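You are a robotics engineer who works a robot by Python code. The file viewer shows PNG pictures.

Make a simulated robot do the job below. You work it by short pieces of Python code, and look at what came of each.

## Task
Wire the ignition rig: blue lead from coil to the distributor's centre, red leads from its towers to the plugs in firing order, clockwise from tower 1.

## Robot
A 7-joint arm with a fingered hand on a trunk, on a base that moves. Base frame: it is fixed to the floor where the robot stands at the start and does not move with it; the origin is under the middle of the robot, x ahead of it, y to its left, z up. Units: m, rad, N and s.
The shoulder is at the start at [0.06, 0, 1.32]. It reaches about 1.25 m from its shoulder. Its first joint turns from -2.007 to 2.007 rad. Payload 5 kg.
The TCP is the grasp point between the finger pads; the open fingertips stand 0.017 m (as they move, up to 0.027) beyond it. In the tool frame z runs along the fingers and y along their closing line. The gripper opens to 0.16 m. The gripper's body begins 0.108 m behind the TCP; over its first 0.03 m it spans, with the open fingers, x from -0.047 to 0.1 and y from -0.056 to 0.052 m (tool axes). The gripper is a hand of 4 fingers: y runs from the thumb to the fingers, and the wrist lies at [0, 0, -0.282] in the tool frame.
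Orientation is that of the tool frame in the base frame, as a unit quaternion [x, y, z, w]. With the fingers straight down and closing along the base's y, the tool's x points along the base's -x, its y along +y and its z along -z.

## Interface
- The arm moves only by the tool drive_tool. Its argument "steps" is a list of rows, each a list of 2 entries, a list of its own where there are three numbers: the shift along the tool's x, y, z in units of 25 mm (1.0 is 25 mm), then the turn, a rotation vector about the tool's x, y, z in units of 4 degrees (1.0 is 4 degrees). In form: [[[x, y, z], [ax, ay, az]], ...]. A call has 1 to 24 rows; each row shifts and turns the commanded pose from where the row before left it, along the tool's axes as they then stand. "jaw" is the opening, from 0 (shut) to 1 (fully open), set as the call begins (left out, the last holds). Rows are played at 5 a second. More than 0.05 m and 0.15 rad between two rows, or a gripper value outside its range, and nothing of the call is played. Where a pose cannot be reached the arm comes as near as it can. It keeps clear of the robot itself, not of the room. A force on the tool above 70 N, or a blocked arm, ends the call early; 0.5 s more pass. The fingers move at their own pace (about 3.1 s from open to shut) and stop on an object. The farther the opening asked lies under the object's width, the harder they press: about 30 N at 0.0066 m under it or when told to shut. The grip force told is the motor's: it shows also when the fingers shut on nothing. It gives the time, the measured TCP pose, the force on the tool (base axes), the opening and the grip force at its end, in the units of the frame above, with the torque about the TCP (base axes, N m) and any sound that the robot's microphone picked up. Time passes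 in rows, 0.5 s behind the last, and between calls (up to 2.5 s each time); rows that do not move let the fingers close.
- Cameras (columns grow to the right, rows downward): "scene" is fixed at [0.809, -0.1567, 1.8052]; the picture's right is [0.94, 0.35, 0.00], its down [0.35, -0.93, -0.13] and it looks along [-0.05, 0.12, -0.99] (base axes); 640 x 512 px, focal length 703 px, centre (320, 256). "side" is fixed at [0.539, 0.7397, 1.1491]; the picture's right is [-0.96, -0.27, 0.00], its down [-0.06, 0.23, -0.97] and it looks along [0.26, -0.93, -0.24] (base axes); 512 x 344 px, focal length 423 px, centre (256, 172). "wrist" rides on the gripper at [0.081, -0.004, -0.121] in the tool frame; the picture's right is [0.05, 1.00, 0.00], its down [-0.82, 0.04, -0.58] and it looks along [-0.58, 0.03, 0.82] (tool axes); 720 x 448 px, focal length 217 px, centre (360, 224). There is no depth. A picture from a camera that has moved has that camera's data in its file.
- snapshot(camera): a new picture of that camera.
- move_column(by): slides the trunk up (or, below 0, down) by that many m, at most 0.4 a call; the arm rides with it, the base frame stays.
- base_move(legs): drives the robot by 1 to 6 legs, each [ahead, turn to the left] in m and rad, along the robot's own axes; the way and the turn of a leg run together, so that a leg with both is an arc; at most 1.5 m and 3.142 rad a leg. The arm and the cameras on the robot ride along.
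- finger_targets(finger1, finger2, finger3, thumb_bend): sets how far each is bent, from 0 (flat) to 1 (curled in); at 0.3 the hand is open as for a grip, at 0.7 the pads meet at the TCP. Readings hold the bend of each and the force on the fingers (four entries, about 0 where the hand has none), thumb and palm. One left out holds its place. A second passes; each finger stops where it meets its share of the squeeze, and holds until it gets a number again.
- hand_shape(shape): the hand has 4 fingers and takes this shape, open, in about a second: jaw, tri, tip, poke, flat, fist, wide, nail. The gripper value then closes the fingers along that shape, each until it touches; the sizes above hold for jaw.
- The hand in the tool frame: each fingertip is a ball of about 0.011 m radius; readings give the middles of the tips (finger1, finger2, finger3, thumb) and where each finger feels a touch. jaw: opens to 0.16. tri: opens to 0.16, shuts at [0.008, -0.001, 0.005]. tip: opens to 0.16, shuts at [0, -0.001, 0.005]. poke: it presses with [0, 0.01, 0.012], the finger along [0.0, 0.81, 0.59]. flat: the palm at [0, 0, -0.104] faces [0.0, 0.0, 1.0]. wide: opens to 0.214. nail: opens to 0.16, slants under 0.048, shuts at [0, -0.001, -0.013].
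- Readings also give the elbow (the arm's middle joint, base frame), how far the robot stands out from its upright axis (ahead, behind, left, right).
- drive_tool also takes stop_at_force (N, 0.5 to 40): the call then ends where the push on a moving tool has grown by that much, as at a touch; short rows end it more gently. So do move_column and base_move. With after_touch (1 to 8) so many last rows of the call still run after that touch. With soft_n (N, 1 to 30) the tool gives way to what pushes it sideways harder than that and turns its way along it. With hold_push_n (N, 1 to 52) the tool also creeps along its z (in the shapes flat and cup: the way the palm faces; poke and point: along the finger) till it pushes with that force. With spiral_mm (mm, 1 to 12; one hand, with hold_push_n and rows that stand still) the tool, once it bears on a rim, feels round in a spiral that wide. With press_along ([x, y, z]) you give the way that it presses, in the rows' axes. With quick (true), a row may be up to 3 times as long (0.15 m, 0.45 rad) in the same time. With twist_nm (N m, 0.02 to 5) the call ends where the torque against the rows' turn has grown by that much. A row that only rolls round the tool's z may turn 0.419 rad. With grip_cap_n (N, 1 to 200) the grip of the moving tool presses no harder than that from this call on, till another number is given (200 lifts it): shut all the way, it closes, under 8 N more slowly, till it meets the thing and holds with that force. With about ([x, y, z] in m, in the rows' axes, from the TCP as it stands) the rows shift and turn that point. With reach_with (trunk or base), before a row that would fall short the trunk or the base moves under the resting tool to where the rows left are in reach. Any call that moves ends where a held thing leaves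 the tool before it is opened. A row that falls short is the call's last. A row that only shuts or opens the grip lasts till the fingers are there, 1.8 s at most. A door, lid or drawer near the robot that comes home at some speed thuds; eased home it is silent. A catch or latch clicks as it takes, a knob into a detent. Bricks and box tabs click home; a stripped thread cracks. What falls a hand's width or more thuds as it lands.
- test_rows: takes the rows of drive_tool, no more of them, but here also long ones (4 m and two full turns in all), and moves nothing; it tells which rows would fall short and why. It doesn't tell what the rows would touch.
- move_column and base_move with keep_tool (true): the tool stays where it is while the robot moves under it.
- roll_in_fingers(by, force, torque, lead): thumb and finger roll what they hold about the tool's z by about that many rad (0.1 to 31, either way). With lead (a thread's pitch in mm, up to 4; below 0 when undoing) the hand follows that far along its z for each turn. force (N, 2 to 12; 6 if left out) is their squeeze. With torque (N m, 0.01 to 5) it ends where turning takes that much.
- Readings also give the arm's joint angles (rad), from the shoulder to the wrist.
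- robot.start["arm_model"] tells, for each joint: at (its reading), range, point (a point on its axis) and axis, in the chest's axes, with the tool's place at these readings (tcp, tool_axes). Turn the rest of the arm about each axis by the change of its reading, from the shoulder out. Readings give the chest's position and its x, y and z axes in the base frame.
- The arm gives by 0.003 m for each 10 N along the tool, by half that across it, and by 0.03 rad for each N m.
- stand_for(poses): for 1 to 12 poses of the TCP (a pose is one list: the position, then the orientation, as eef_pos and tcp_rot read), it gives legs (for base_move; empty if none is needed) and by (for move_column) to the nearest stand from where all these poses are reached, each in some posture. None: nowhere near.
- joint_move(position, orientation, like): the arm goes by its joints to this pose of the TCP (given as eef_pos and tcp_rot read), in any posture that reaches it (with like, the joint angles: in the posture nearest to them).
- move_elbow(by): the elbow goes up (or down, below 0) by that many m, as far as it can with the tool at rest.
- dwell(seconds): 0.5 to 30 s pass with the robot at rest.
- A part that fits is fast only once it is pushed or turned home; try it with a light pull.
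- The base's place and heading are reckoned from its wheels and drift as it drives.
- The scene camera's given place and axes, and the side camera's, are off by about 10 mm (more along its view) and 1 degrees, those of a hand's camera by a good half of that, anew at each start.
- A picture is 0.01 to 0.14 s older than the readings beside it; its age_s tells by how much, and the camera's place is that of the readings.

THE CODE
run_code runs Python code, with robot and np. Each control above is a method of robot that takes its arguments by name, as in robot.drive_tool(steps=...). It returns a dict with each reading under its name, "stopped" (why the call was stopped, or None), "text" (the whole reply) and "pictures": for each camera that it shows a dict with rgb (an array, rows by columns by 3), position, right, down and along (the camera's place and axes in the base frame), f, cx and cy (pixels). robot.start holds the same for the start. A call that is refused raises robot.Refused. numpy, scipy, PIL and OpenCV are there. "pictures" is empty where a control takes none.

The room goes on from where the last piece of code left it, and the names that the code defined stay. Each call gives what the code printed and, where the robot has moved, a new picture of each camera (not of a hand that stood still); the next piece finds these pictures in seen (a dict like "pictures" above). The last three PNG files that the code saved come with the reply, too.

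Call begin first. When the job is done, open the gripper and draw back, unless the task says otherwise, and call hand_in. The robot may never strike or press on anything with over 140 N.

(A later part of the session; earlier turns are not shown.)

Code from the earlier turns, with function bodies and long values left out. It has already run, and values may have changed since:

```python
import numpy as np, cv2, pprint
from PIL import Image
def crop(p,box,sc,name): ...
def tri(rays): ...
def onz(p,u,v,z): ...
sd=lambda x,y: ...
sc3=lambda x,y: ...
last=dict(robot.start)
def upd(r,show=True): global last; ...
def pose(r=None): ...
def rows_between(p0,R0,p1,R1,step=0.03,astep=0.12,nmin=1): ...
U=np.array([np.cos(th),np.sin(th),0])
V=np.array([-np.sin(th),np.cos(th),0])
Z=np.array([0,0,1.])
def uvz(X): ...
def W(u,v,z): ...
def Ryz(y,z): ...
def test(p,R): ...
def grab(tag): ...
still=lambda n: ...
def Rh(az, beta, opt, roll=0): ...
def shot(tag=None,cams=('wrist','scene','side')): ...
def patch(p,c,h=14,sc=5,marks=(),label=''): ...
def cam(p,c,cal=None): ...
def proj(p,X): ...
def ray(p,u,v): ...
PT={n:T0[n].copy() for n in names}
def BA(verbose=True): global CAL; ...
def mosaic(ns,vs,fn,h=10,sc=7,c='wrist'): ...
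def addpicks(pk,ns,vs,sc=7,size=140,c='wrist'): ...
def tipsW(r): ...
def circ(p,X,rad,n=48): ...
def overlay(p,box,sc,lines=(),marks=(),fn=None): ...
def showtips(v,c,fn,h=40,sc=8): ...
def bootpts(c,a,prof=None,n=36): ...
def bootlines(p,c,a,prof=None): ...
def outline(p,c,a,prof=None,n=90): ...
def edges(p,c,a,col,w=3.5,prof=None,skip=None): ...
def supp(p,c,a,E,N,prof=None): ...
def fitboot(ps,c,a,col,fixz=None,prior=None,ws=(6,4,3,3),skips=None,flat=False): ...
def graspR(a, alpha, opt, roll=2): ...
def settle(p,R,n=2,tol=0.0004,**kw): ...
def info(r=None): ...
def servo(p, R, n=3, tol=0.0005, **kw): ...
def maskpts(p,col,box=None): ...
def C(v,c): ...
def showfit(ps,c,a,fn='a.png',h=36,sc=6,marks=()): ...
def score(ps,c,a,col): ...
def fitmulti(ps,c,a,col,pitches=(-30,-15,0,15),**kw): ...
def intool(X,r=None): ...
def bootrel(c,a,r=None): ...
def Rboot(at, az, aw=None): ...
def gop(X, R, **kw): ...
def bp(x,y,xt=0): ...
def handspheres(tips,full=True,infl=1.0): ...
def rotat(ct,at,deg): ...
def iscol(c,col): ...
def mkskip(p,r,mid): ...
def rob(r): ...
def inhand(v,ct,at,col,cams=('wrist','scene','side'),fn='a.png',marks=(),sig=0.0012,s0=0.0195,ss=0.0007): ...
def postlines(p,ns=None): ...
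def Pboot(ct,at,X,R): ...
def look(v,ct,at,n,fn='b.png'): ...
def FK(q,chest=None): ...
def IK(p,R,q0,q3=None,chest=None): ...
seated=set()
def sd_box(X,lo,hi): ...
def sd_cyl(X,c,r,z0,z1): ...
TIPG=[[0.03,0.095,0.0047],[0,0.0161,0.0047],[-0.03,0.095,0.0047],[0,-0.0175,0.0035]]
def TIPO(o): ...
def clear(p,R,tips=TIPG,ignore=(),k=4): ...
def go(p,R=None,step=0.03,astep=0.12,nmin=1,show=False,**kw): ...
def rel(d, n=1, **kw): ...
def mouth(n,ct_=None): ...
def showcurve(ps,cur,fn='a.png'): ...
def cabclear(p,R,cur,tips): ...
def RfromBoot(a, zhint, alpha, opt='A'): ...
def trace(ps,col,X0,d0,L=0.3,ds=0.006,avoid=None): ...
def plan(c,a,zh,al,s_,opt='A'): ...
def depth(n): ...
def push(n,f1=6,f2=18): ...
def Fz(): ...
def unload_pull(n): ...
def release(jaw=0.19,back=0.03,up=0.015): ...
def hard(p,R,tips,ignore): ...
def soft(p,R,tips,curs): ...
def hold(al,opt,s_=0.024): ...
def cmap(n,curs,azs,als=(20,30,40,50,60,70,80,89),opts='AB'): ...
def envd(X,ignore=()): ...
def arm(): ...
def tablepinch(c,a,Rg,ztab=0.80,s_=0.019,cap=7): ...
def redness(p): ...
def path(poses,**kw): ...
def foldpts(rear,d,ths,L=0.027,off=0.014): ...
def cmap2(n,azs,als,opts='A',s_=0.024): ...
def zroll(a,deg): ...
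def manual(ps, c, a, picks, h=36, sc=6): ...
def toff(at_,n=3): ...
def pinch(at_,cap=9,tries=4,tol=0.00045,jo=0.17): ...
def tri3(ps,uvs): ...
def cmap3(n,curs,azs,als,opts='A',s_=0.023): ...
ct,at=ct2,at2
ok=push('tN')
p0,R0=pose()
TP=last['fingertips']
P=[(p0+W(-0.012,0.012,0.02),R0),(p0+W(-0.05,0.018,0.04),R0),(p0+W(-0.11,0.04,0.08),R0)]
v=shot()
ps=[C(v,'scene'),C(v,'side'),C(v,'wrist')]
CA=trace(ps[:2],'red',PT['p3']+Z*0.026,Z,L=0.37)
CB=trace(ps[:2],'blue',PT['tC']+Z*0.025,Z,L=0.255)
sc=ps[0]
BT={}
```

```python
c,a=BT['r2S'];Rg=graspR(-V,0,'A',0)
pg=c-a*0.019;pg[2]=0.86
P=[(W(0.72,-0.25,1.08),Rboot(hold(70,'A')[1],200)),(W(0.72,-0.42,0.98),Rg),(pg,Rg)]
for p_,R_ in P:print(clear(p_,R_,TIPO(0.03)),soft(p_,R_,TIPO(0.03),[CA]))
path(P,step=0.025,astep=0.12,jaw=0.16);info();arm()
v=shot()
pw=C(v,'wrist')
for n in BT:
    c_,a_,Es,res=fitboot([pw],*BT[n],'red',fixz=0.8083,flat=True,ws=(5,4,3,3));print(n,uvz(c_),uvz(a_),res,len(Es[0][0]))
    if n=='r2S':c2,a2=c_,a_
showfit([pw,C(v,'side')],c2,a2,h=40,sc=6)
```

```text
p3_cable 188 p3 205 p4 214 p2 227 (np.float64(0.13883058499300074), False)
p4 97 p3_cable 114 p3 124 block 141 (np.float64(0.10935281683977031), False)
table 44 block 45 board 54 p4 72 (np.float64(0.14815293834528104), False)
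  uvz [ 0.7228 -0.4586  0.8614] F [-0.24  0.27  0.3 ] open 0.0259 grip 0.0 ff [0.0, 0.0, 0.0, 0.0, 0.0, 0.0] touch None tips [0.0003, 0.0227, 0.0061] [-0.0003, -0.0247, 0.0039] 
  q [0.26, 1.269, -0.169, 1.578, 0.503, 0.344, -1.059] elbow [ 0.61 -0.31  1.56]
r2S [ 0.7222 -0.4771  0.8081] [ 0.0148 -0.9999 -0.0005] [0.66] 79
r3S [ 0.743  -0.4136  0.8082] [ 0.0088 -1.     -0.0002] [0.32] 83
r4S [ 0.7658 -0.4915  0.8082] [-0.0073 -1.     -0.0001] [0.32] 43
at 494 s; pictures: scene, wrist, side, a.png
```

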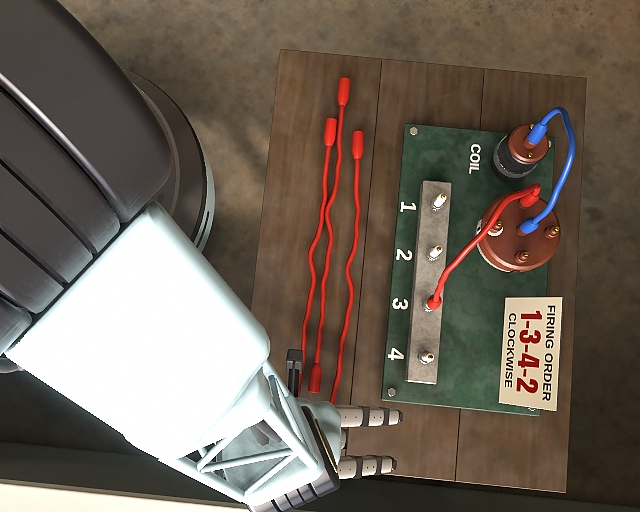

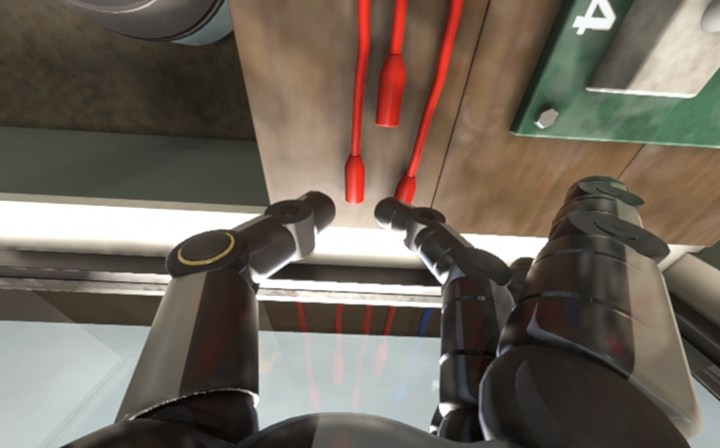

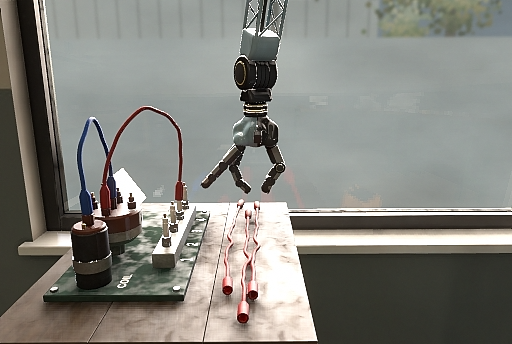

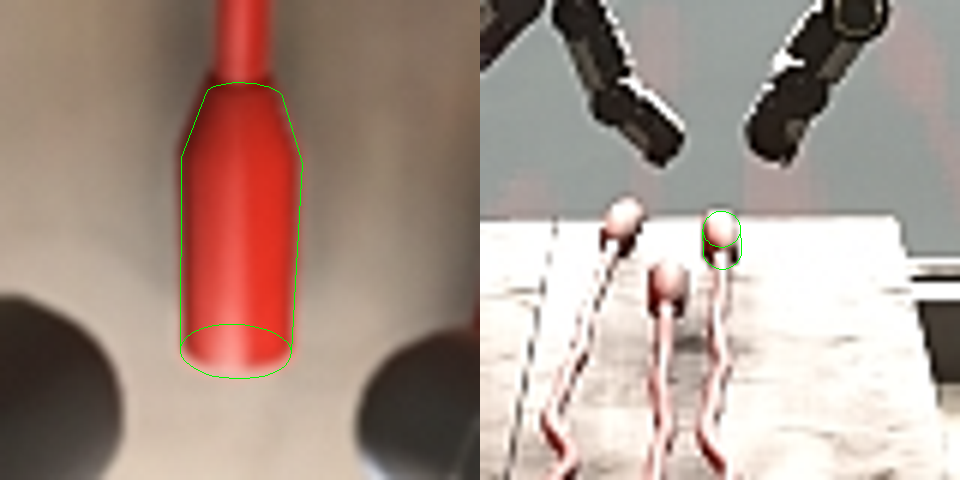

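```python
tablepinch(c2+W(0,0.001,0),a2,Rg)
toff(hold(0,'A')[1],1)
rel(W(0,0,0.013),3);info()
p0,R0=pose()
go(W(0.70,-0.575,0.829),Rg,step=0.015);info()
go(W(0.70,-0.575,0.812),Rg,step=0.006);info()
upd(robot.drive_tool(steps=still(4),jaw=0.2),False);info()
rel(W(0,0,0.035),3);info();arm()
v=shot()
```

```text
uvz [ 0.7235 -0.4578  0.8183] F [-0.79  0.53  1.1 ] open 0.027 grip 0.1 ff [0.1, 0.2, 0.1, 0.0, 0.8, 0.0] touch [None, None, None, [-0.0048, -0.0279, 0.019]] tips [0.0003, 0.0227, 0.0061] [-0.0003, -0.0247, 0.0039] stopped in row 7: the force on the tool changed by as much as was asked; the commanded pose now lies on the row's line, as far along as the tool got
  uvz [ 0.7234 -0.4578  0.8185] F [-0.03  0.07  0.84] open 0.0129 grip 6.8 ff [0.1, 5.4, 0.0, 0.0, 6.4, 0.0] touch [None, [0.0006, 0.0075, 0.0081], None, [0.0003, -0.0082, 0.0058]] tips [-0.0013, 0.0165, 0.0062] [0.0006, -0.0174, 0.0039] 
  touch mid [-0.2 -0.5  7.6] outward 2.95 / 2.50  along 0.20 / -0.15 mm N 5.4 open 0.0129 t 501.0
  uvz [ 0.7221 -0.4564  0.8305] F [-0.59  0.89 -0.2 ] open 0.0129 grip 7.0 ff [0.0, 5.3, 0.0, 0.0, 5.7, 0.0] touch [None, [-0.0005, 0.0082, 0.0075], None, [0.0, -0.0077, 0.0066]] tips [-0.0013, 0.0165, 0.0062] [0.0006, -0.0174, 0.0039] 
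  uvz [ 0.7001 -0.5751  0.8299] F [ 0.72  0.74 -0.2 ] open 0.0128 grip 7.0 ff [0.1, 5.2, 0.0, 0.0, 5.6, 0.0] touch [None, [0.0005, 0.008, 0.0077], None, [0.0003, -0.0074, 0.006]] tips [-0.0013, 0.0165, 0.0062] [0.0006, -0.0174, 0.0039] 
  uvz [ 0.6994 -0.5761  0.8129] F [-1.04 -0.03 -0.2 ] open 0.0128 grip 7.6 ff [0.1, 5.2, 0.0, 0.1, 5.5, 0.0] touch [None, [-0.0006, 0.0075, 0.0082], None, [0.0001, -0.008, 0.0059]] tips [-0.0013, 0.0165, 0.0062] [0.0006, -0.0174, 0.0039] 
  uvz [ 0.6996 -0.5756  0.8133] F [0.15 0.09 0.08] open 0.0329 grip 0.1 ff [0.0, 0.1, 0.0, 0.0, 0.0, 0.0] touch None tips [-0.0002, 0.027, 0.0052] [-0.0001, -0.0283, 0.0041] 
  uvz [ 0.6984 -0.5778  0.8468] F [-0.35  0.61  0.  ] open 0.0329 grip 0.0 ff [0.0, 0.0, 0.0, 0.0, 0.1, 0.1] touch None tips [-0.0002, 0.027, 0.0052] [-0.0001, -0.0283, 0.0041] 
  q [0.414, 1.361, -0.187, 1.363, 0.433, 0.452, -1.107] elbow [ 0.57 -0.37  1.53]
at 510 s; pictures: scene, wrist, side
```

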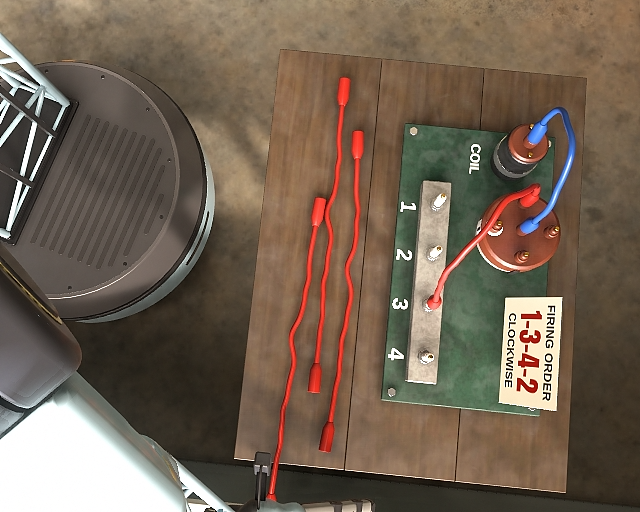

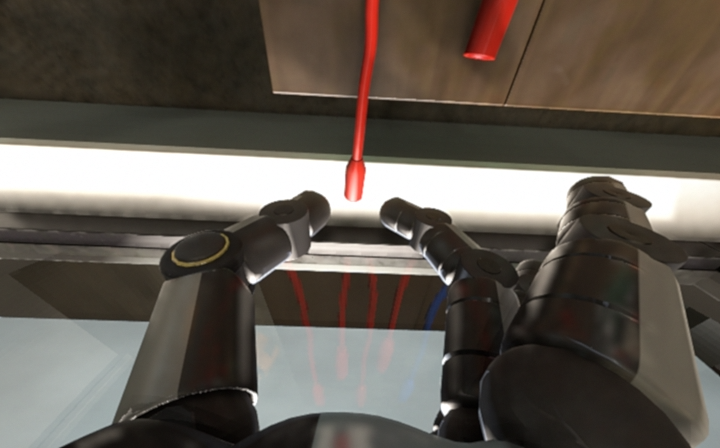

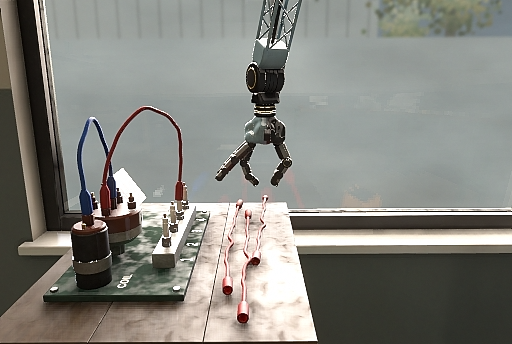

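```python
vA=v
a0=W(-0.03,-1,-0.17);a0/=np.linalg.norm(a0);c0=W(0.699,-0.593,0.792)
ctg,atg=hold(36,'A',0.021);ctg=ctg+[0,0.002,0]
Rg=graspR(a0,36,'A',0);pg=c0-Rg@ctg
print(clear(pg,Rg,TIPO(0.03)),'|',clear(pg,Rg,TIPG))
go(pg-Rg[:,2]*0.028,Rg,step=0.01,astep=0.08);info();arm()
vB=shot(cams=('wrist','side'))
ps=[C(vA,'wrist'),C(vB,'wrist'),C(vB,'side')]
c1,a1=fitmulti(ps[:2],c0,a0,'red',pitches=(-10,0,10))
showfit(ps,c1,a1,h=30,sc=8)
```

```text
table 10 wall 51 board 109 block 143 | table 8 wall 43 board 116 block 151
  uvz [ 0.6988 -0.5561  0.826 ] F [-0.13  0.66 -0.6 ] open 0.033 grip 0.0 ff [0.1, 0.1, 0.0, 0.0, 0.0, 0.0] touch None tips [-0.0002, 0.027, 0.0052] [-0.0001, -0.0283, 0.0041] 
  q [0.031, 1.447, -0.436, 1.562, 0.546, 0.007, -0.845] elbow [ 0.67 -0.22  1.49]
   -10 [ 0.6979 -0.5932  0.7868] [-0.0338 -0.9294 -0.3675] [0.81, 0.24] 56.2
   0 [ 0.6977 -0.5939  0.7917] [-0.0358 -0.9778 -0.2063] [0.86, 0.31] 41.0
   10 [ 0.6977 -0.5988  0.7934] [-0.0354 -0.9993 -0.0115] [0.85, 0.26] 37.7
at 512 s; pictures: scene, wrist, side, a.png
```

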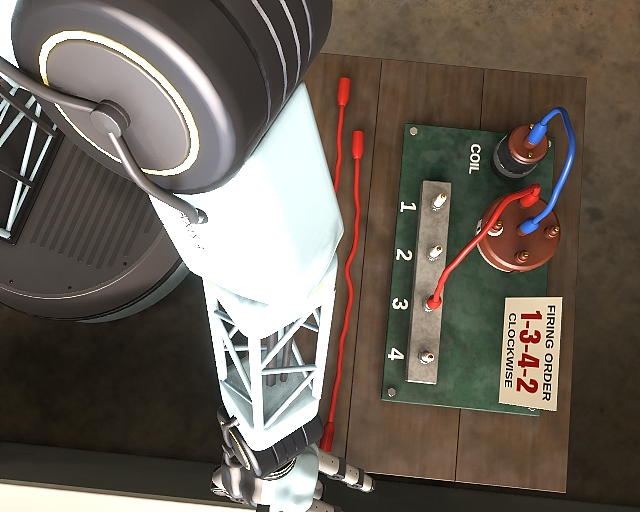

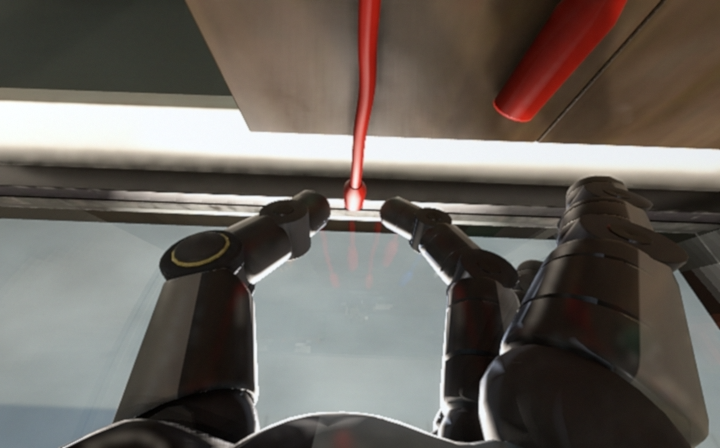

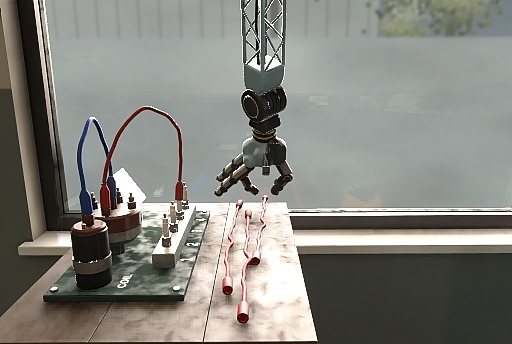

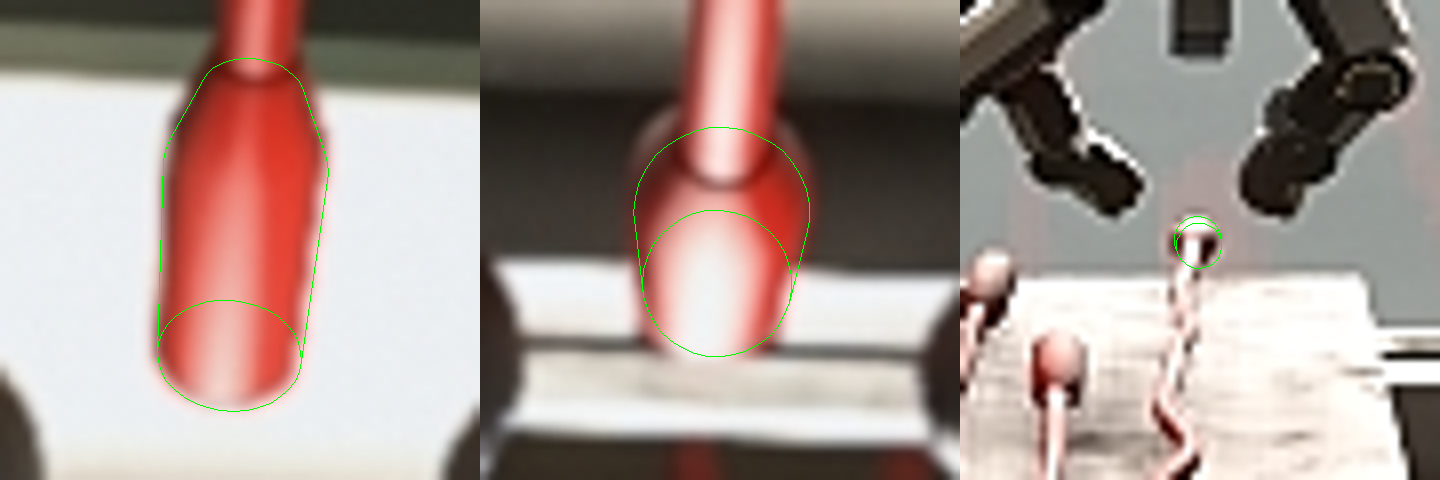

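```python
c2,a2=manual(ps,c1,a1,[((230,348),(258,54)),((714,292),(724,150)),None],h=30,sc=8)
showfit(ps,c2,a2,h=30,sc=8,fn='b.png')
Rg=graspR(a2,36,'A',0);pg=c2-Rg@ctg
print(uvz(pg),clear(pg,Rg,TIPO(0.03)),'|',clear(pg,Rg,TIPG))
go(pg,Rg,step=0.005,jaw=0.18,stop_at_force=3);servo(pg,Rg,n=1,tol=0.001);info()
ok=pinch(atg,cap=9);print(ok);info()
v=shot(cams=('wrist','side'))
p0,R0=pose(v['r'])
showfit([C(v,'wrist'),C(v,'side')],p0+R0@ctg,R0@atg,h=30,sc=10)
```

```text
manual [ 0.6978 -0.5909  0.7895] [-0.0393 -0.9626 -0.268 ] res [-0.2 -0.  -0.3 -0.   0.2  0.   0.3  0. ]
[ 0.6972 -0.5691  0.7994] table 13 wall 48 board 112 block 146 | table 11 wall 42 board 119 block 154
  uvz [ 0.6966 -0.5684  0.8019] F [ 0.78  0.2  -0.5 ] open 0.0299 grip 0.0 ff [0.0, 0.0, 0.1, 0.0, 0.0, 0.1] touch None tips [-0.0003, 0.0252, 0.0055] [0.0004, -0.0269, 0.0041] 
  touch mid [-0.2  1.6  4.7] outward -0.02 / -0.40  along 0.19 / 0.29 mm N 7.7 open 0.0132 t 518.0
True
  uvz [ 0.6964 -0.5684  0.8017] F [-0.24 -0.2  -0.08] open 0.0132 grip 8.8 ff [0.0, 7.7, 0.0, 0.0, 7.7, 0.0] touch [None, [-0.0004, 0.0099, 0.006], None, [-0.0004, -0.0063, 0.0035]] tips [0.0005, 0.0178, 0.0062] [0.0001, -0.0173, 0.0035]
at 519 s; pictures: scene, wrist, side, b.png, a.png
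```

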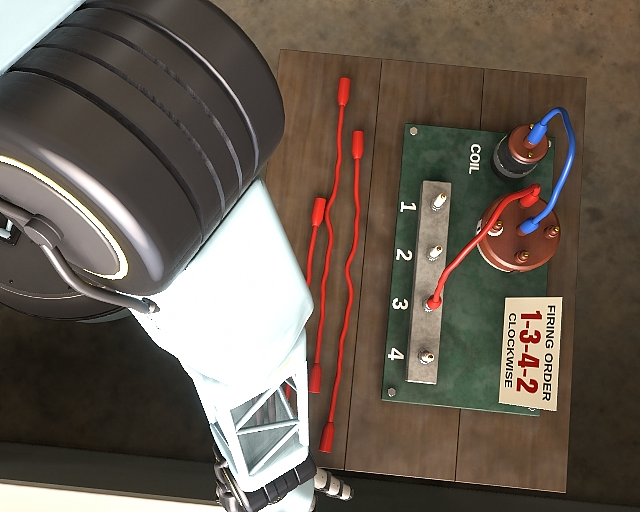

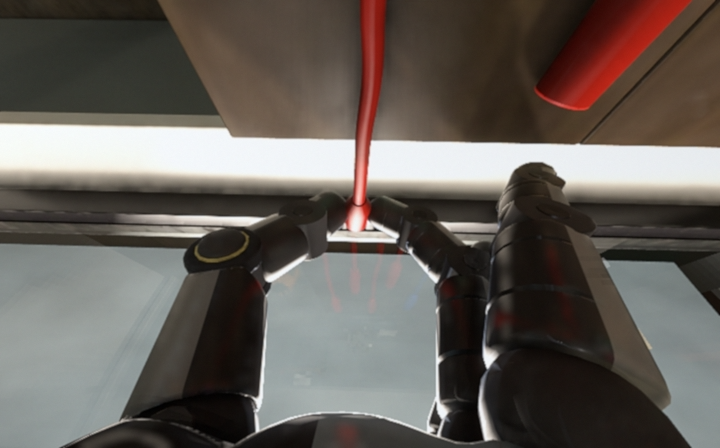

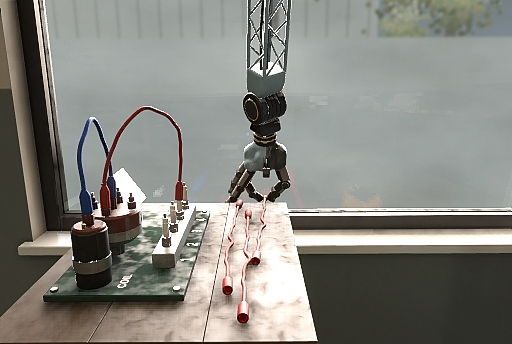

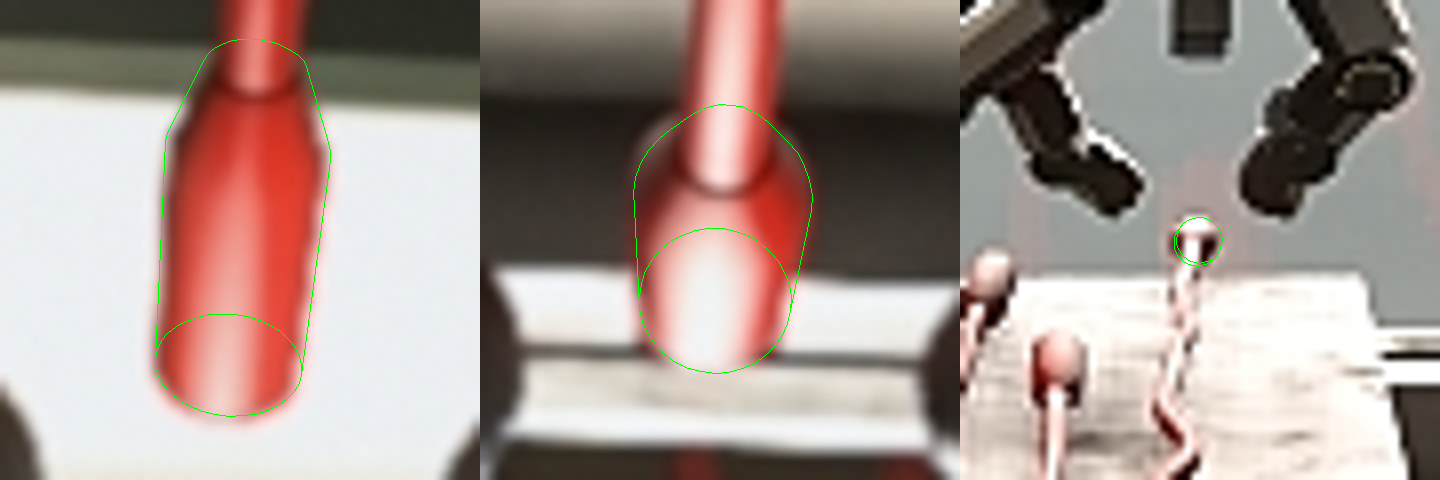

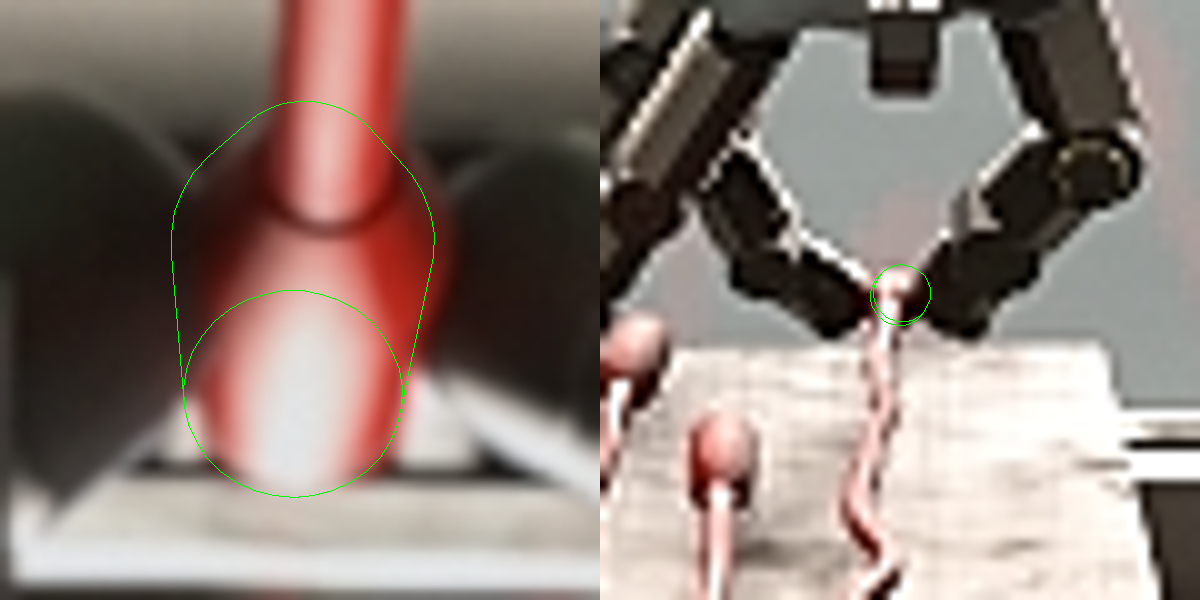

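```python
upd(robot.drive_tool(steps=still(2),grip_cap_n=18),False);info()
def curl(tgt,key='finger1',i=0,n=6):
    for k in range(n):
        b0=last['bend'][i]
        r=robot.finger_targets(**{key:tgt});upd(r,False);print('  ',last['clock'],last['bend'],last['fingertips'][i],last['finger forces'])
        if abs(last['bend'][i]-tgt)<0.015 or abs(last['bend'][i]-b0)<0.005:break
curl(0.745)
v=shot(cams=('wrist','side'));info()
p0,R0=pose(v['r'])
showfit([C(v,'wrist'),C(v,'side')],p0+R0@ctg,R0@atg,h=60,sc=5)
```

```text
uvz [ 0.6964 -0.5684  0.8017] F [-0.05  0.01 -0.22] open 0.0129 grip 17.8 ff [0.1, 15.5, 0.0, 0.0, 15.5, 0.0] touch [None, [-0.0001, 0.0082, 0.0053], None, [-0.0004, -0.0068, 0.0038]] tips [-0.0001, 0.0176, 0.0055] [0.0001, -0.0173, 0.0035] 
   520.5 [0.33, 0.67, 0.26, 0.67] [0.0299, 0.0801, 0.0124] [0.1, 15.4, 0.1, 0.1, 15.6, 0.0]
   521.6 [0.46, 0.67, 0.26, 0.67] [0.0299, 0.0534, 0.0166] [0.1, 15.9, 0.1, 0.1, 15.9, 0.0]
   522.6 [0.59, 0.67, 0.26, 0.67] [0.0299, 0.0264, 0.0158] [0.1, 15.8, 0.0, 0.1, 15.9, 0.1]
   523.5 [0.66, 0.67, 0.26, 0.67] [0.0299, 0.0156, 0.0108] [0.0, 15.7, 0.1, 0.0, 15.8, 0.0]
   524.4 [0.71, 0.67, 0.26, 0.67] [0.0297, 0.0088, 0.0062] [0.0, 15.8, 0.0, 0.0, 15.8, 0.0]
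   525.3 [0.73, 0.67, 0.26, 0.67] [0.0299, 0.0043, 0.0014] [0.0, 15.8, 0.1, 0.0, 16.1, 0.0]
  uvz [ 0.6964 -0.5684  0.8016] F [-0.05 -0.79  0.12] open 0.0215 grip 15.4 ff [0.1, 15.8, 0.1, 0.0, 16.0, 0.0] touch [None, [-0.0004, 0.0094, 0.0053], None, [-0.0007, -0.0072, 0.0044]] tips [-0.0001, 0.0176, 0.0055] [0.0004, -0.0155, 0.0029]
at 526 s; pictures: scene, wrist, side, a.png
```

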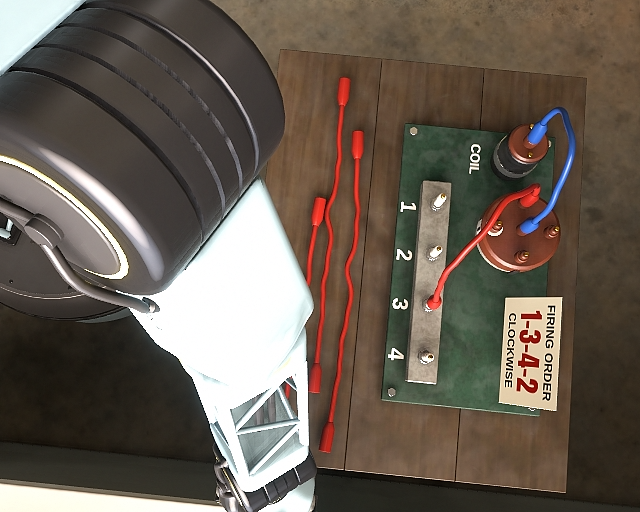

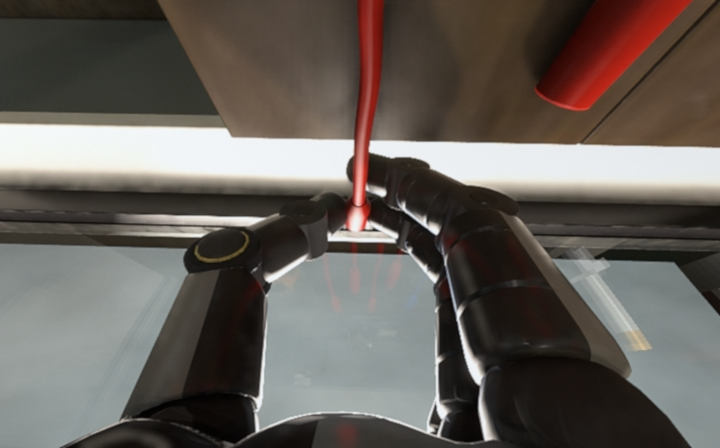

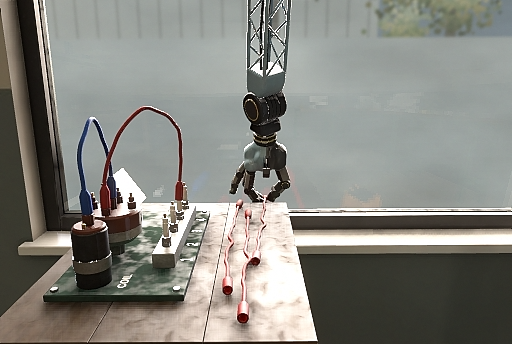

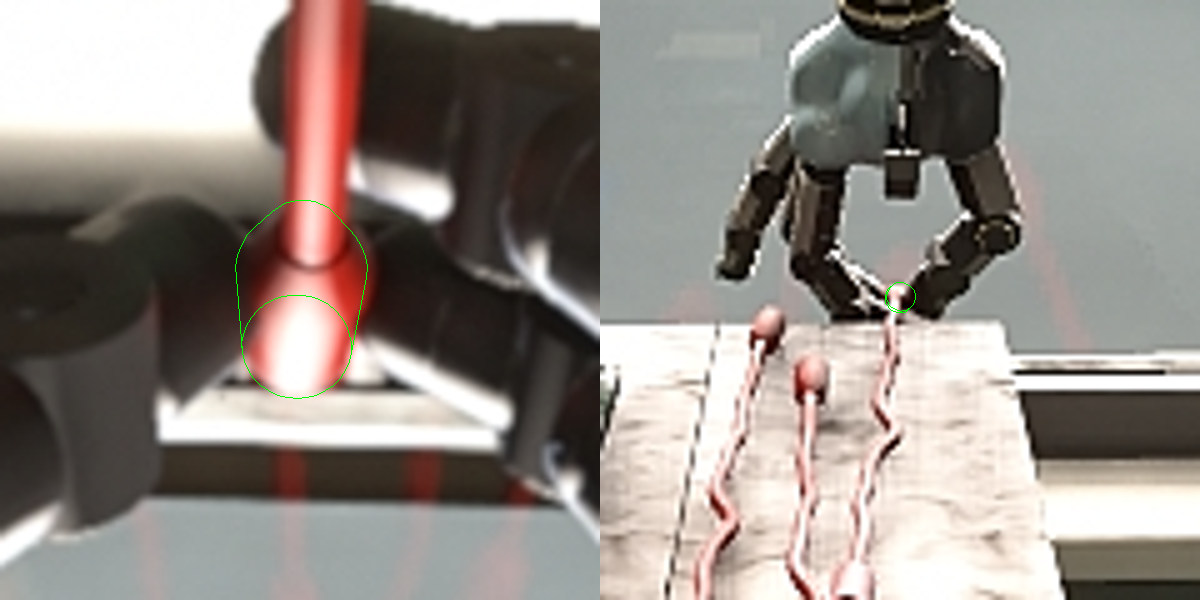

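```python
r=robot.finger_targets(finger1=0.77);upd(r,False);print(last['bend'],last['fingertips'][0],last['finger forces'])
ct,at=hold(39,'A',0.021);ct=ct+[0,0.003,0];TP=last['fingertips']
p0,R0=pose()
ah=W(0,-1,-0.3);ah/=np.linalg.norm(ah)
R1=RfromBoot(ah,zroll(ah,35),39,'A')
ah2=W(0,-1,-0.6);ah2/=np.linalg.norm(ah2)
R2=RfromBoot(ah2,zroll(ah2,75),39,'A')
R3=Rboot(at,195)
P=[(p0+W(0,0.002,0.04),R0),(W(0.70,-0.555,0.885),R1),(W(0.71,-0.51,0.93),R2),(W(0.75,-0.42,0.98),R3)]
for p_,R_ in P:print(clear(p_,R_,TP))
path(P,step=0.015,astep=0.09);info();arm()
toff(at,1)
v=shot()
p0,R0=pose(v['r'])
showfit([C(v,'wrist'),C(v,'scene'),C(v,'side')],p0+R0@ct,R0@at,h=30,sc=8)
```

```text
[0.74, 0.67, 0.26, 0.67] [0.0295, 0.0012, -0.0006] [0.1, 15.6, 0.1, 0.1, 17.1, 0.1]
table 30 wall 45 board 143 block 171
wall 46 table 69 board 170 block 193
wall 64 table 91 board 174 block 185
wall 113 table 144 p4 151 block 166
  uvz [ 0.7494 -0.4182  0.9797] F [ 0.25  0.14 -0.7 ] open 0.0194 grip 15.3 ff [0.0, 15.4, 0.0, 0.1, 15.4, 0.0] touch [None, [-0.0004, 0.0092, 0.0044], None, [-0.0003, -0.0065, 0.0038]] tips [-0.0001, 0.0176, 0.0055] [0.0002, -0.0165, 0.0034] 
  q [1.365, 1.515, 0.855, 1.918, -0.241, -0.065, 0.066] elbow [ 0.19 -0.55  1.46]
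  touch mid [0.  1.2 3.9] outward -0.54 / -0.46  along -0.44 / -0.31 mm N 15.4 open 0.0194 t 534.8
at 535 s; pictures: scene, wrist, side, a.png
```

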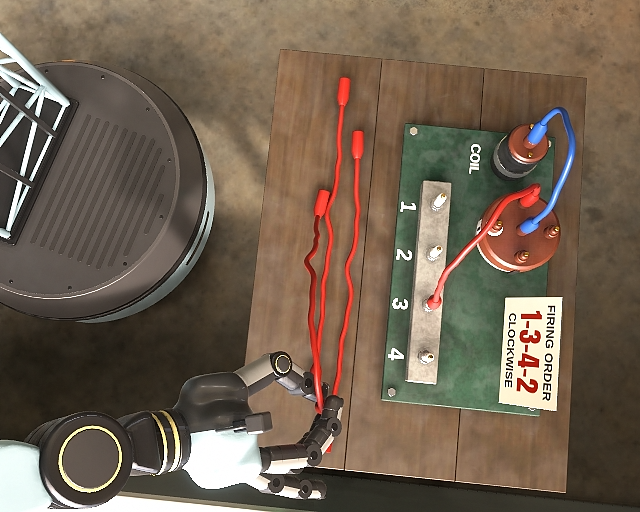

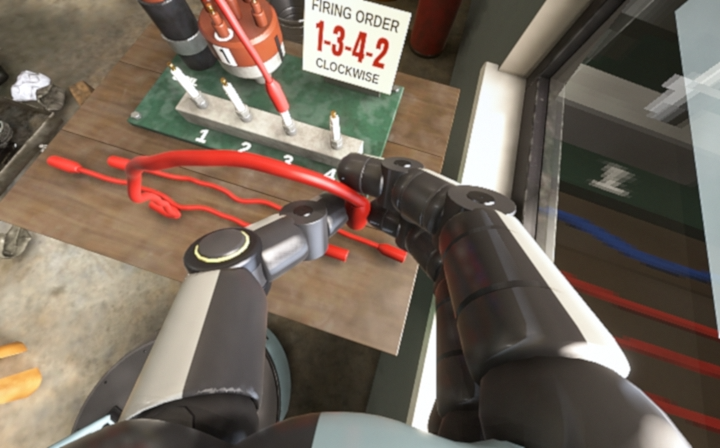

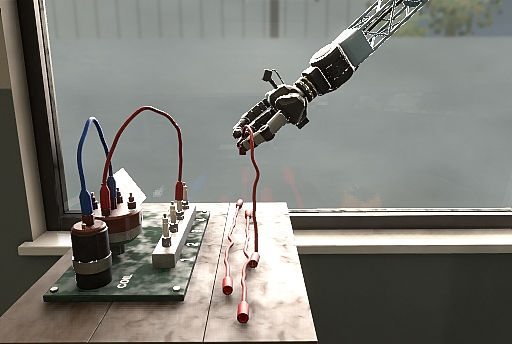

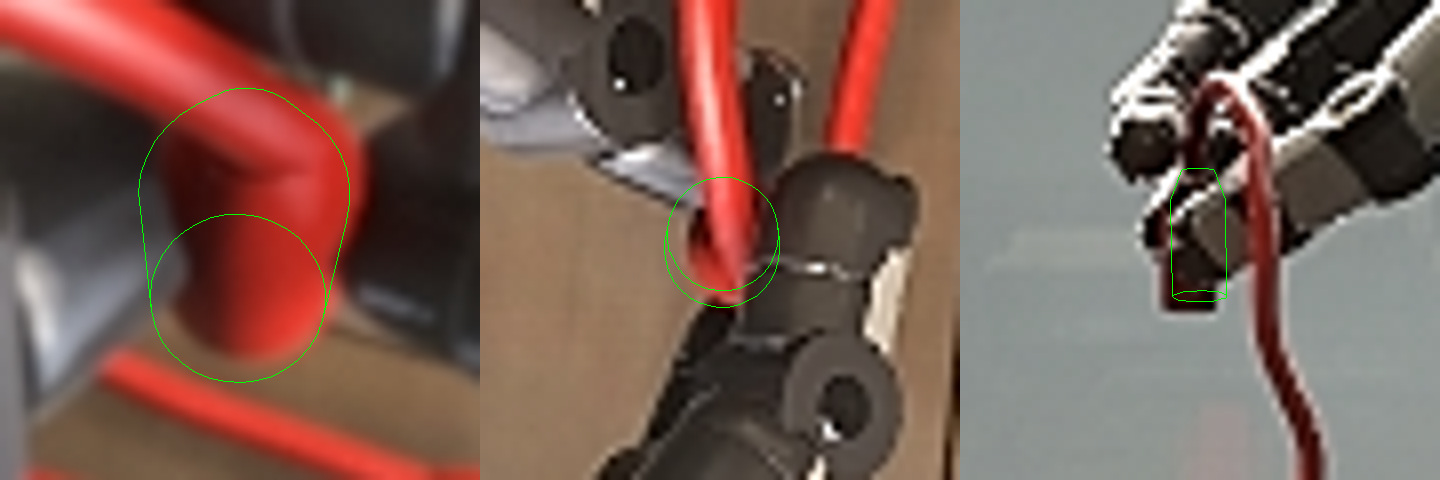

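```python
at=hold(42,'A')[1];ct=hold(42,'A',0.021)[0]+[0,0.0035,0]
R3=Rboot(at,193)
P=[(W(0.755,-0.34,1.05),R3),(W(0.765,-0.24,1.13),R3),(W(0.80,-0.12,1.14),R3),(W(0.85,-0.05,1.135),R3)]
for p_,R_ in P:print(clear(p_,R_,TP),soft(p_,R_,TP,[CA,CB]))
path(P,step=0.018,astep=0.09);info();arm()
r=robot.dwell(seconds=0.6)
v=shot();toff(at,1)
```

```text
p3_cable 157 p3 173 p4 176 wall 203 (np.float64(0.1221476199143117), False)
p3_cable 190 p3 211 p4 221 p2 243 (np.float64(0.12064717962337441), False)
p3_cable 184 p3 207 p2 216 tC_cable 216 (np.float64(0.08799264626576193), False)
tC_cable 173 tN_cable 176 coil_cable 178 tC 191 (np.float64(0.07513562441239267), False)
  uvz [ 0.8486 -0.0509  1.1341] F [ 0.94 -0.36  0.  ] open 0.0199 grip 16.7 ff [0.0, 15.3, 0.0, 0.0, 16.4, 0.0] touch [None, [-0.0012, 0.0092, 0.0057], None, [0.0011, -0.0072, 0.0043]] tips [-0.0001, 0.0176, 0.0055] [0.0005, -0.0175, 0.0041] 
  q [0.696, 1.196, 0.976, 2.295, 0.316, -0.761, 0.291] elbow [ 0.49 -0.42  1.62]
  touch mid [0.3 1.1 5. ] outward 0.50 / 0.22  along 0.04 / 0.06 mm N 15.3 open 0.0199 t 545.8
at 546 s; pictures: scene, wrist, side
```

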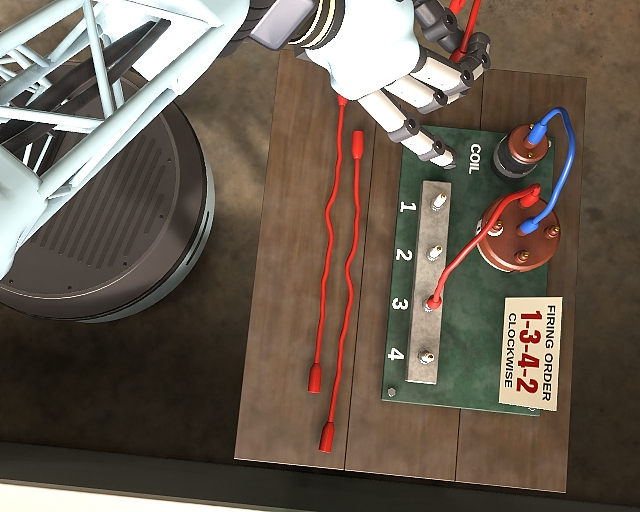

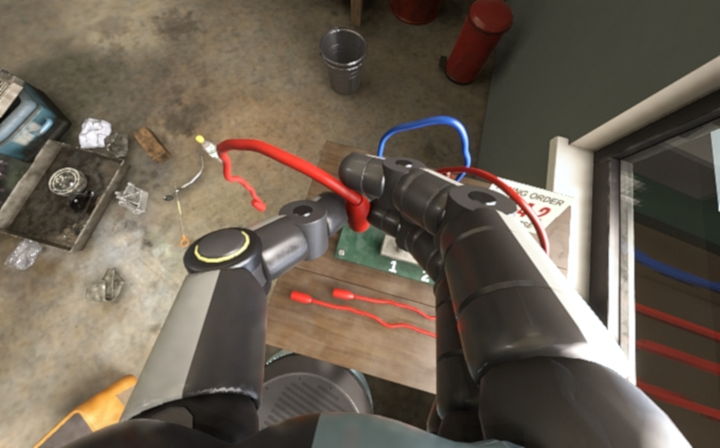

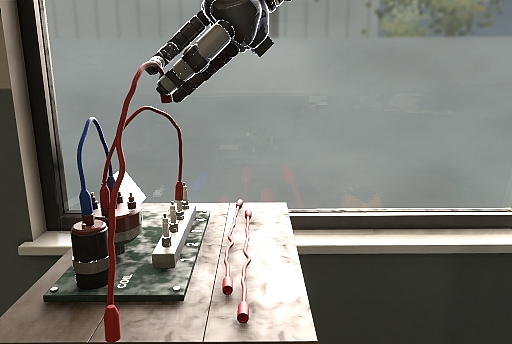

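```python
ps=[C(v,'wrist'),C(v,'side')]
m=tri3(ps,[(259,205),(113,324)]);print(uvz(m))
p0,R0=pose(v['r'])
curD=trace(ps,'red',p0+R0@(ct-at*0.04),-R0@at,L=0.37)
print(np.array([uvz(x) for x in curD[::4]]).round(3))
showcurve(ps,[curD],fn='b.png')
ct2,at2=inhand(v,ct,at,'red',cams=('wrist','side'),s0=0.021,ss=0.001,sig=0.002)
```

```text
tri res mm [-0.   0.2 -0.2 -0. ]
[0.8872 0.1423 0.8656]
[[ 0.852 -0.053  1.15 ]
 [ 0.86  -0.033  1.157]
 [ 0.866 -0.01   1.156]
 [ 0.874  0.011  1.147]
 [ 0.882  0.023  1.128]
 [ 0.89   0.028  1.107]
 [ 0.899  0.027  1.084]
 [ 0.904  0.022  1.061]
 [ 0.907  0.014  1.039]
 [ 0.912  0.006  1.017]
 [ 0.919 -0.003  0.996]
 [ 0.929 -0.009  0.975]
 [ 0.938 -0.015  0.954]
 [ 0.942 -0.021  0.931]
 [ 0.947 -0.026  0.908]
 [ 0.952 -0.03   0.885]]
  n [39, 20] [0.17, 0.3] world [ 0.8522 -0.0572  1.1098] [-0.1431 -0.1095 -0.9836] fixed-cam shift [-0.0004  0.0002 -0.0032]
  boot in tool [-0.0165  0.0067  0.0182] [-0.8401  0.0728  0.5376] s=21.7 mm off y 5.6, outward 2.7 mm alpha 32.5
at 546 s; pictures: b.png, a.png
```

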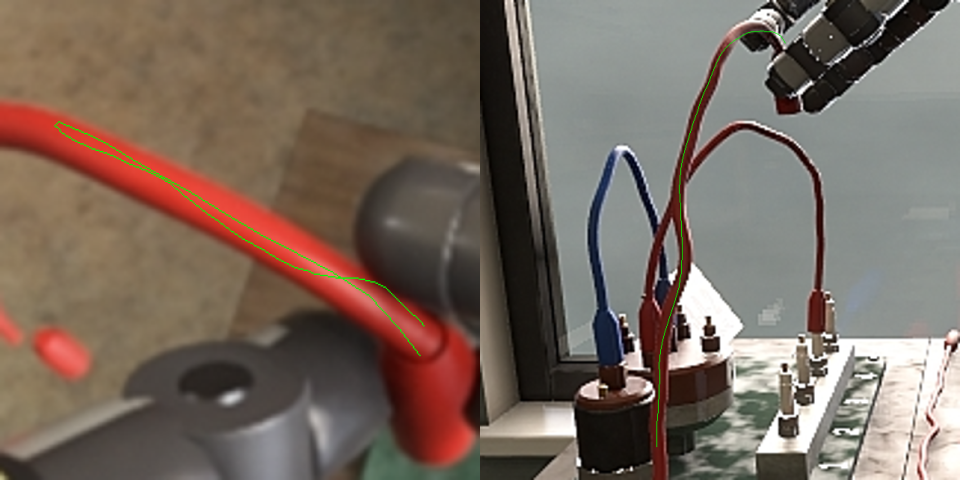

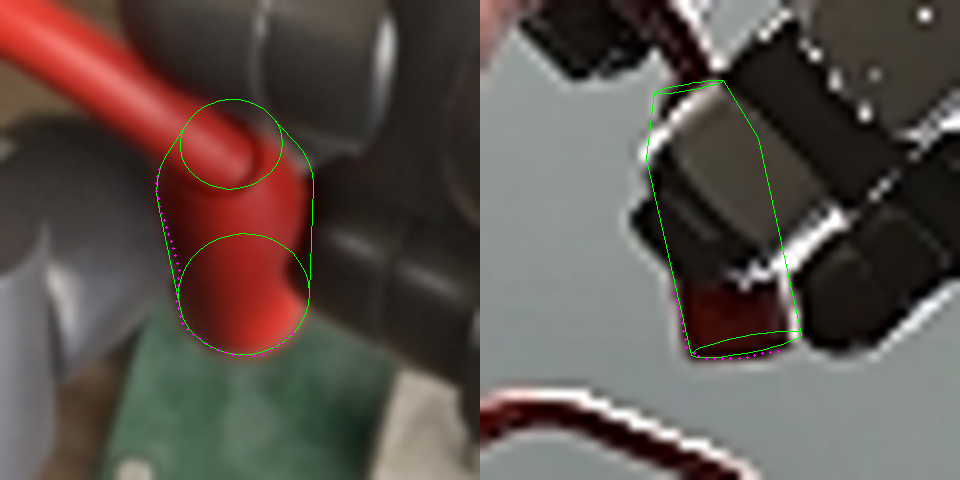

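```python
ct,at=hold(35,'A',0.0215);ct=ct+[0,0.005,0];at=at+[0,0.05,0];at/=np.linalg.norm(at)
TP=last['fingertips']
for az in(180,187,194):
  R1=Rboot(at,az)
  for ad in(130,150,170):
    hd=np.cos(np.radians(ad))*U+np.sin(np.radians(ad))*V;row=''
    for d,h in((0.12,0.04),(0.08,0.025),(0.05,0.02),(0.025,0.016),(0,0.014),(0,-0.015)):
        p1=Pboot(ct,at,PT['t1']+hd*d+Z*h,R1);hh=hard(p1,R1,TP,['t1']);s2,thr=soft(p1,R1,TP,[CA,CB])
        row+=' %3.0f %-4s%4.0f%s|'%(hh[0]*1e3,hh[1][:4],s2*1e3,'T' if thr else ' ')
    print(az,ad,row,clear(p1,R1,TIPO(0.024),['t1'],2))
```

```text
180 130   62 p1    86 |  34 p2    55 |  33 p2    33 |  32 p3    16 |  20 tC     7 |   6 tC     8 | p3_cable -2 p3 -2
180 150   67 p2    72 |  38 p2    41 |  29 p3    26 |  25 p3    19 |  20 tC     7 |   6 tC     8 | p3_cable -2 p3 -2
180 170   71 p3    56 |  33 p3    22 |  17 p3    10 |  19 p3    10 |  20 tC     7 |   6 tC     8 | p3_cable -2 p3 -2
187 130   58 p2    83 |  34 p2    53 |  38 p2    33 |  32 tC    17 |  19 tC     5 |   7 tC     4 | p3_cable 1 p3 5
187 150   61 p2    64 |  36 p2    38 |  30 p3    23 |  28 p3    18 |  19 tC     5 |   7 tC     4 | p3_cable 1 p3 5
187 170   63 p3    45 |  27 p3    15 |  17 p3     7 |  22 p3    10 |  19 tC     5 |   7 tC     4 | p3_cable 1 p3 5
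194 130   57 p2    77 |  37 p2    51 |  43 p2    31 |  31 tC    16 |  17 tC    -5 |   8 tC    -2 | p3_cable 2 p3 12
194 150   55 p2    60 |  36 p2    36 |  33 p3    23 |  31 p3    13 |  17 tC    -5 |   8 tC    -2 | p3_cable 2 p3 12
194 170   55 p3    36 |  24 p3    11 |  21 p3     5 |  26 p3     8 |  17 tC    -5 |   8 tC    -2 | p3_cable 2 p3 12
at 546 s; pictures: none, as the robot has not moved
```

```python
R1=Rboot(at,190);hd=np.cos(np.radians(145))*U+np.sin(np.radians(145))*V
P=[(W(0.85,-0.06,1.03),R1)]+[(Pboot(ct,at,PT['t1']+hd*d+Z*h,R1),R1) for d,h in((0.12,0.035),(0.07,0.022),(0.03,0.018))]
for p_,R_ in P:print(uvz(p_).round(3),clear(p_,R_,TP),soft(p_,R_,TP,[CA,CB]))
path(P,step=0.014,astep=0.06);info();arm()
toff(at,1)
v=shot()
ct2,at2=inhand(v,ct,at,'red',s0=0.021,ss=0.001,sig=0.003)
look(v,ct,at,'t1')
```

```text
[ 0.85 -0.06  1.03] p1 94 p2 104 t1 112 cap 124 (np.float64(0.09699578345625029), False)
[ 0.853 -0.104  0.988] p2 52 p1 73 p3_cable 76 p3 78 (np.float64(0.0686819620883902), False)
[ 0.894 -0.132  0.975] p2 33 p3_cable 40 p3 41 t1 59 (np.float64(0.03672744335545506), False)
[ 0.927 -0.155  0.971] p3_cable 21 t1 30 p3 31 tC_cable 39 (np.float64(0.02102396322276912), False)
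  uvz [ 0.9289 -0.1541  0.9692] F [ 0.57 -0.57 -0.1 ] open 0.0198 grip 16.0 ff [0.0, 15.2, 0.0, 0.0, 16.6, 0.0] touch [None, [-0.0009, 0.0086, 0.0055], None, [0.0012, -0.0075, 0.0044]] tips [-0.0001, 0.0176, 0.0055] [0.0005, -0.0175, 0.0041] 
  q [0.78, 1.553, 0.857, 1.946, -0.119, -0.649, 0.398] elbow [ 0.47 -0.47  1.42]
  touch mid [0.1 0.5 5. ] outward 0.39 / 0.11  along 0.17 / 0.22 mm N 15.1 open 0.0198 t 554.6
  n [38, 31, 14] [0.15, 0.1, 0.3] world [ 0.9347 -0.1554  0.9451] [ 0.0463  0.0513 -0.9976] fixed-cam shift [ 0.001  -0.0014 -0.0027]
  boot in tool [-0.0167  0.0036  0.0187] [-0.789   0.0096  0.6144] s=21.9 mm off y 3.9, outward 0.9 mm alpha 37.9
  mouth - bead (uvz, mm) [-22.4  18.4  16.5] axis [ 0.0017  0.0043 -1.    ]
at 556 s; pictures: scene, wrist, side, a.png, b.png
```

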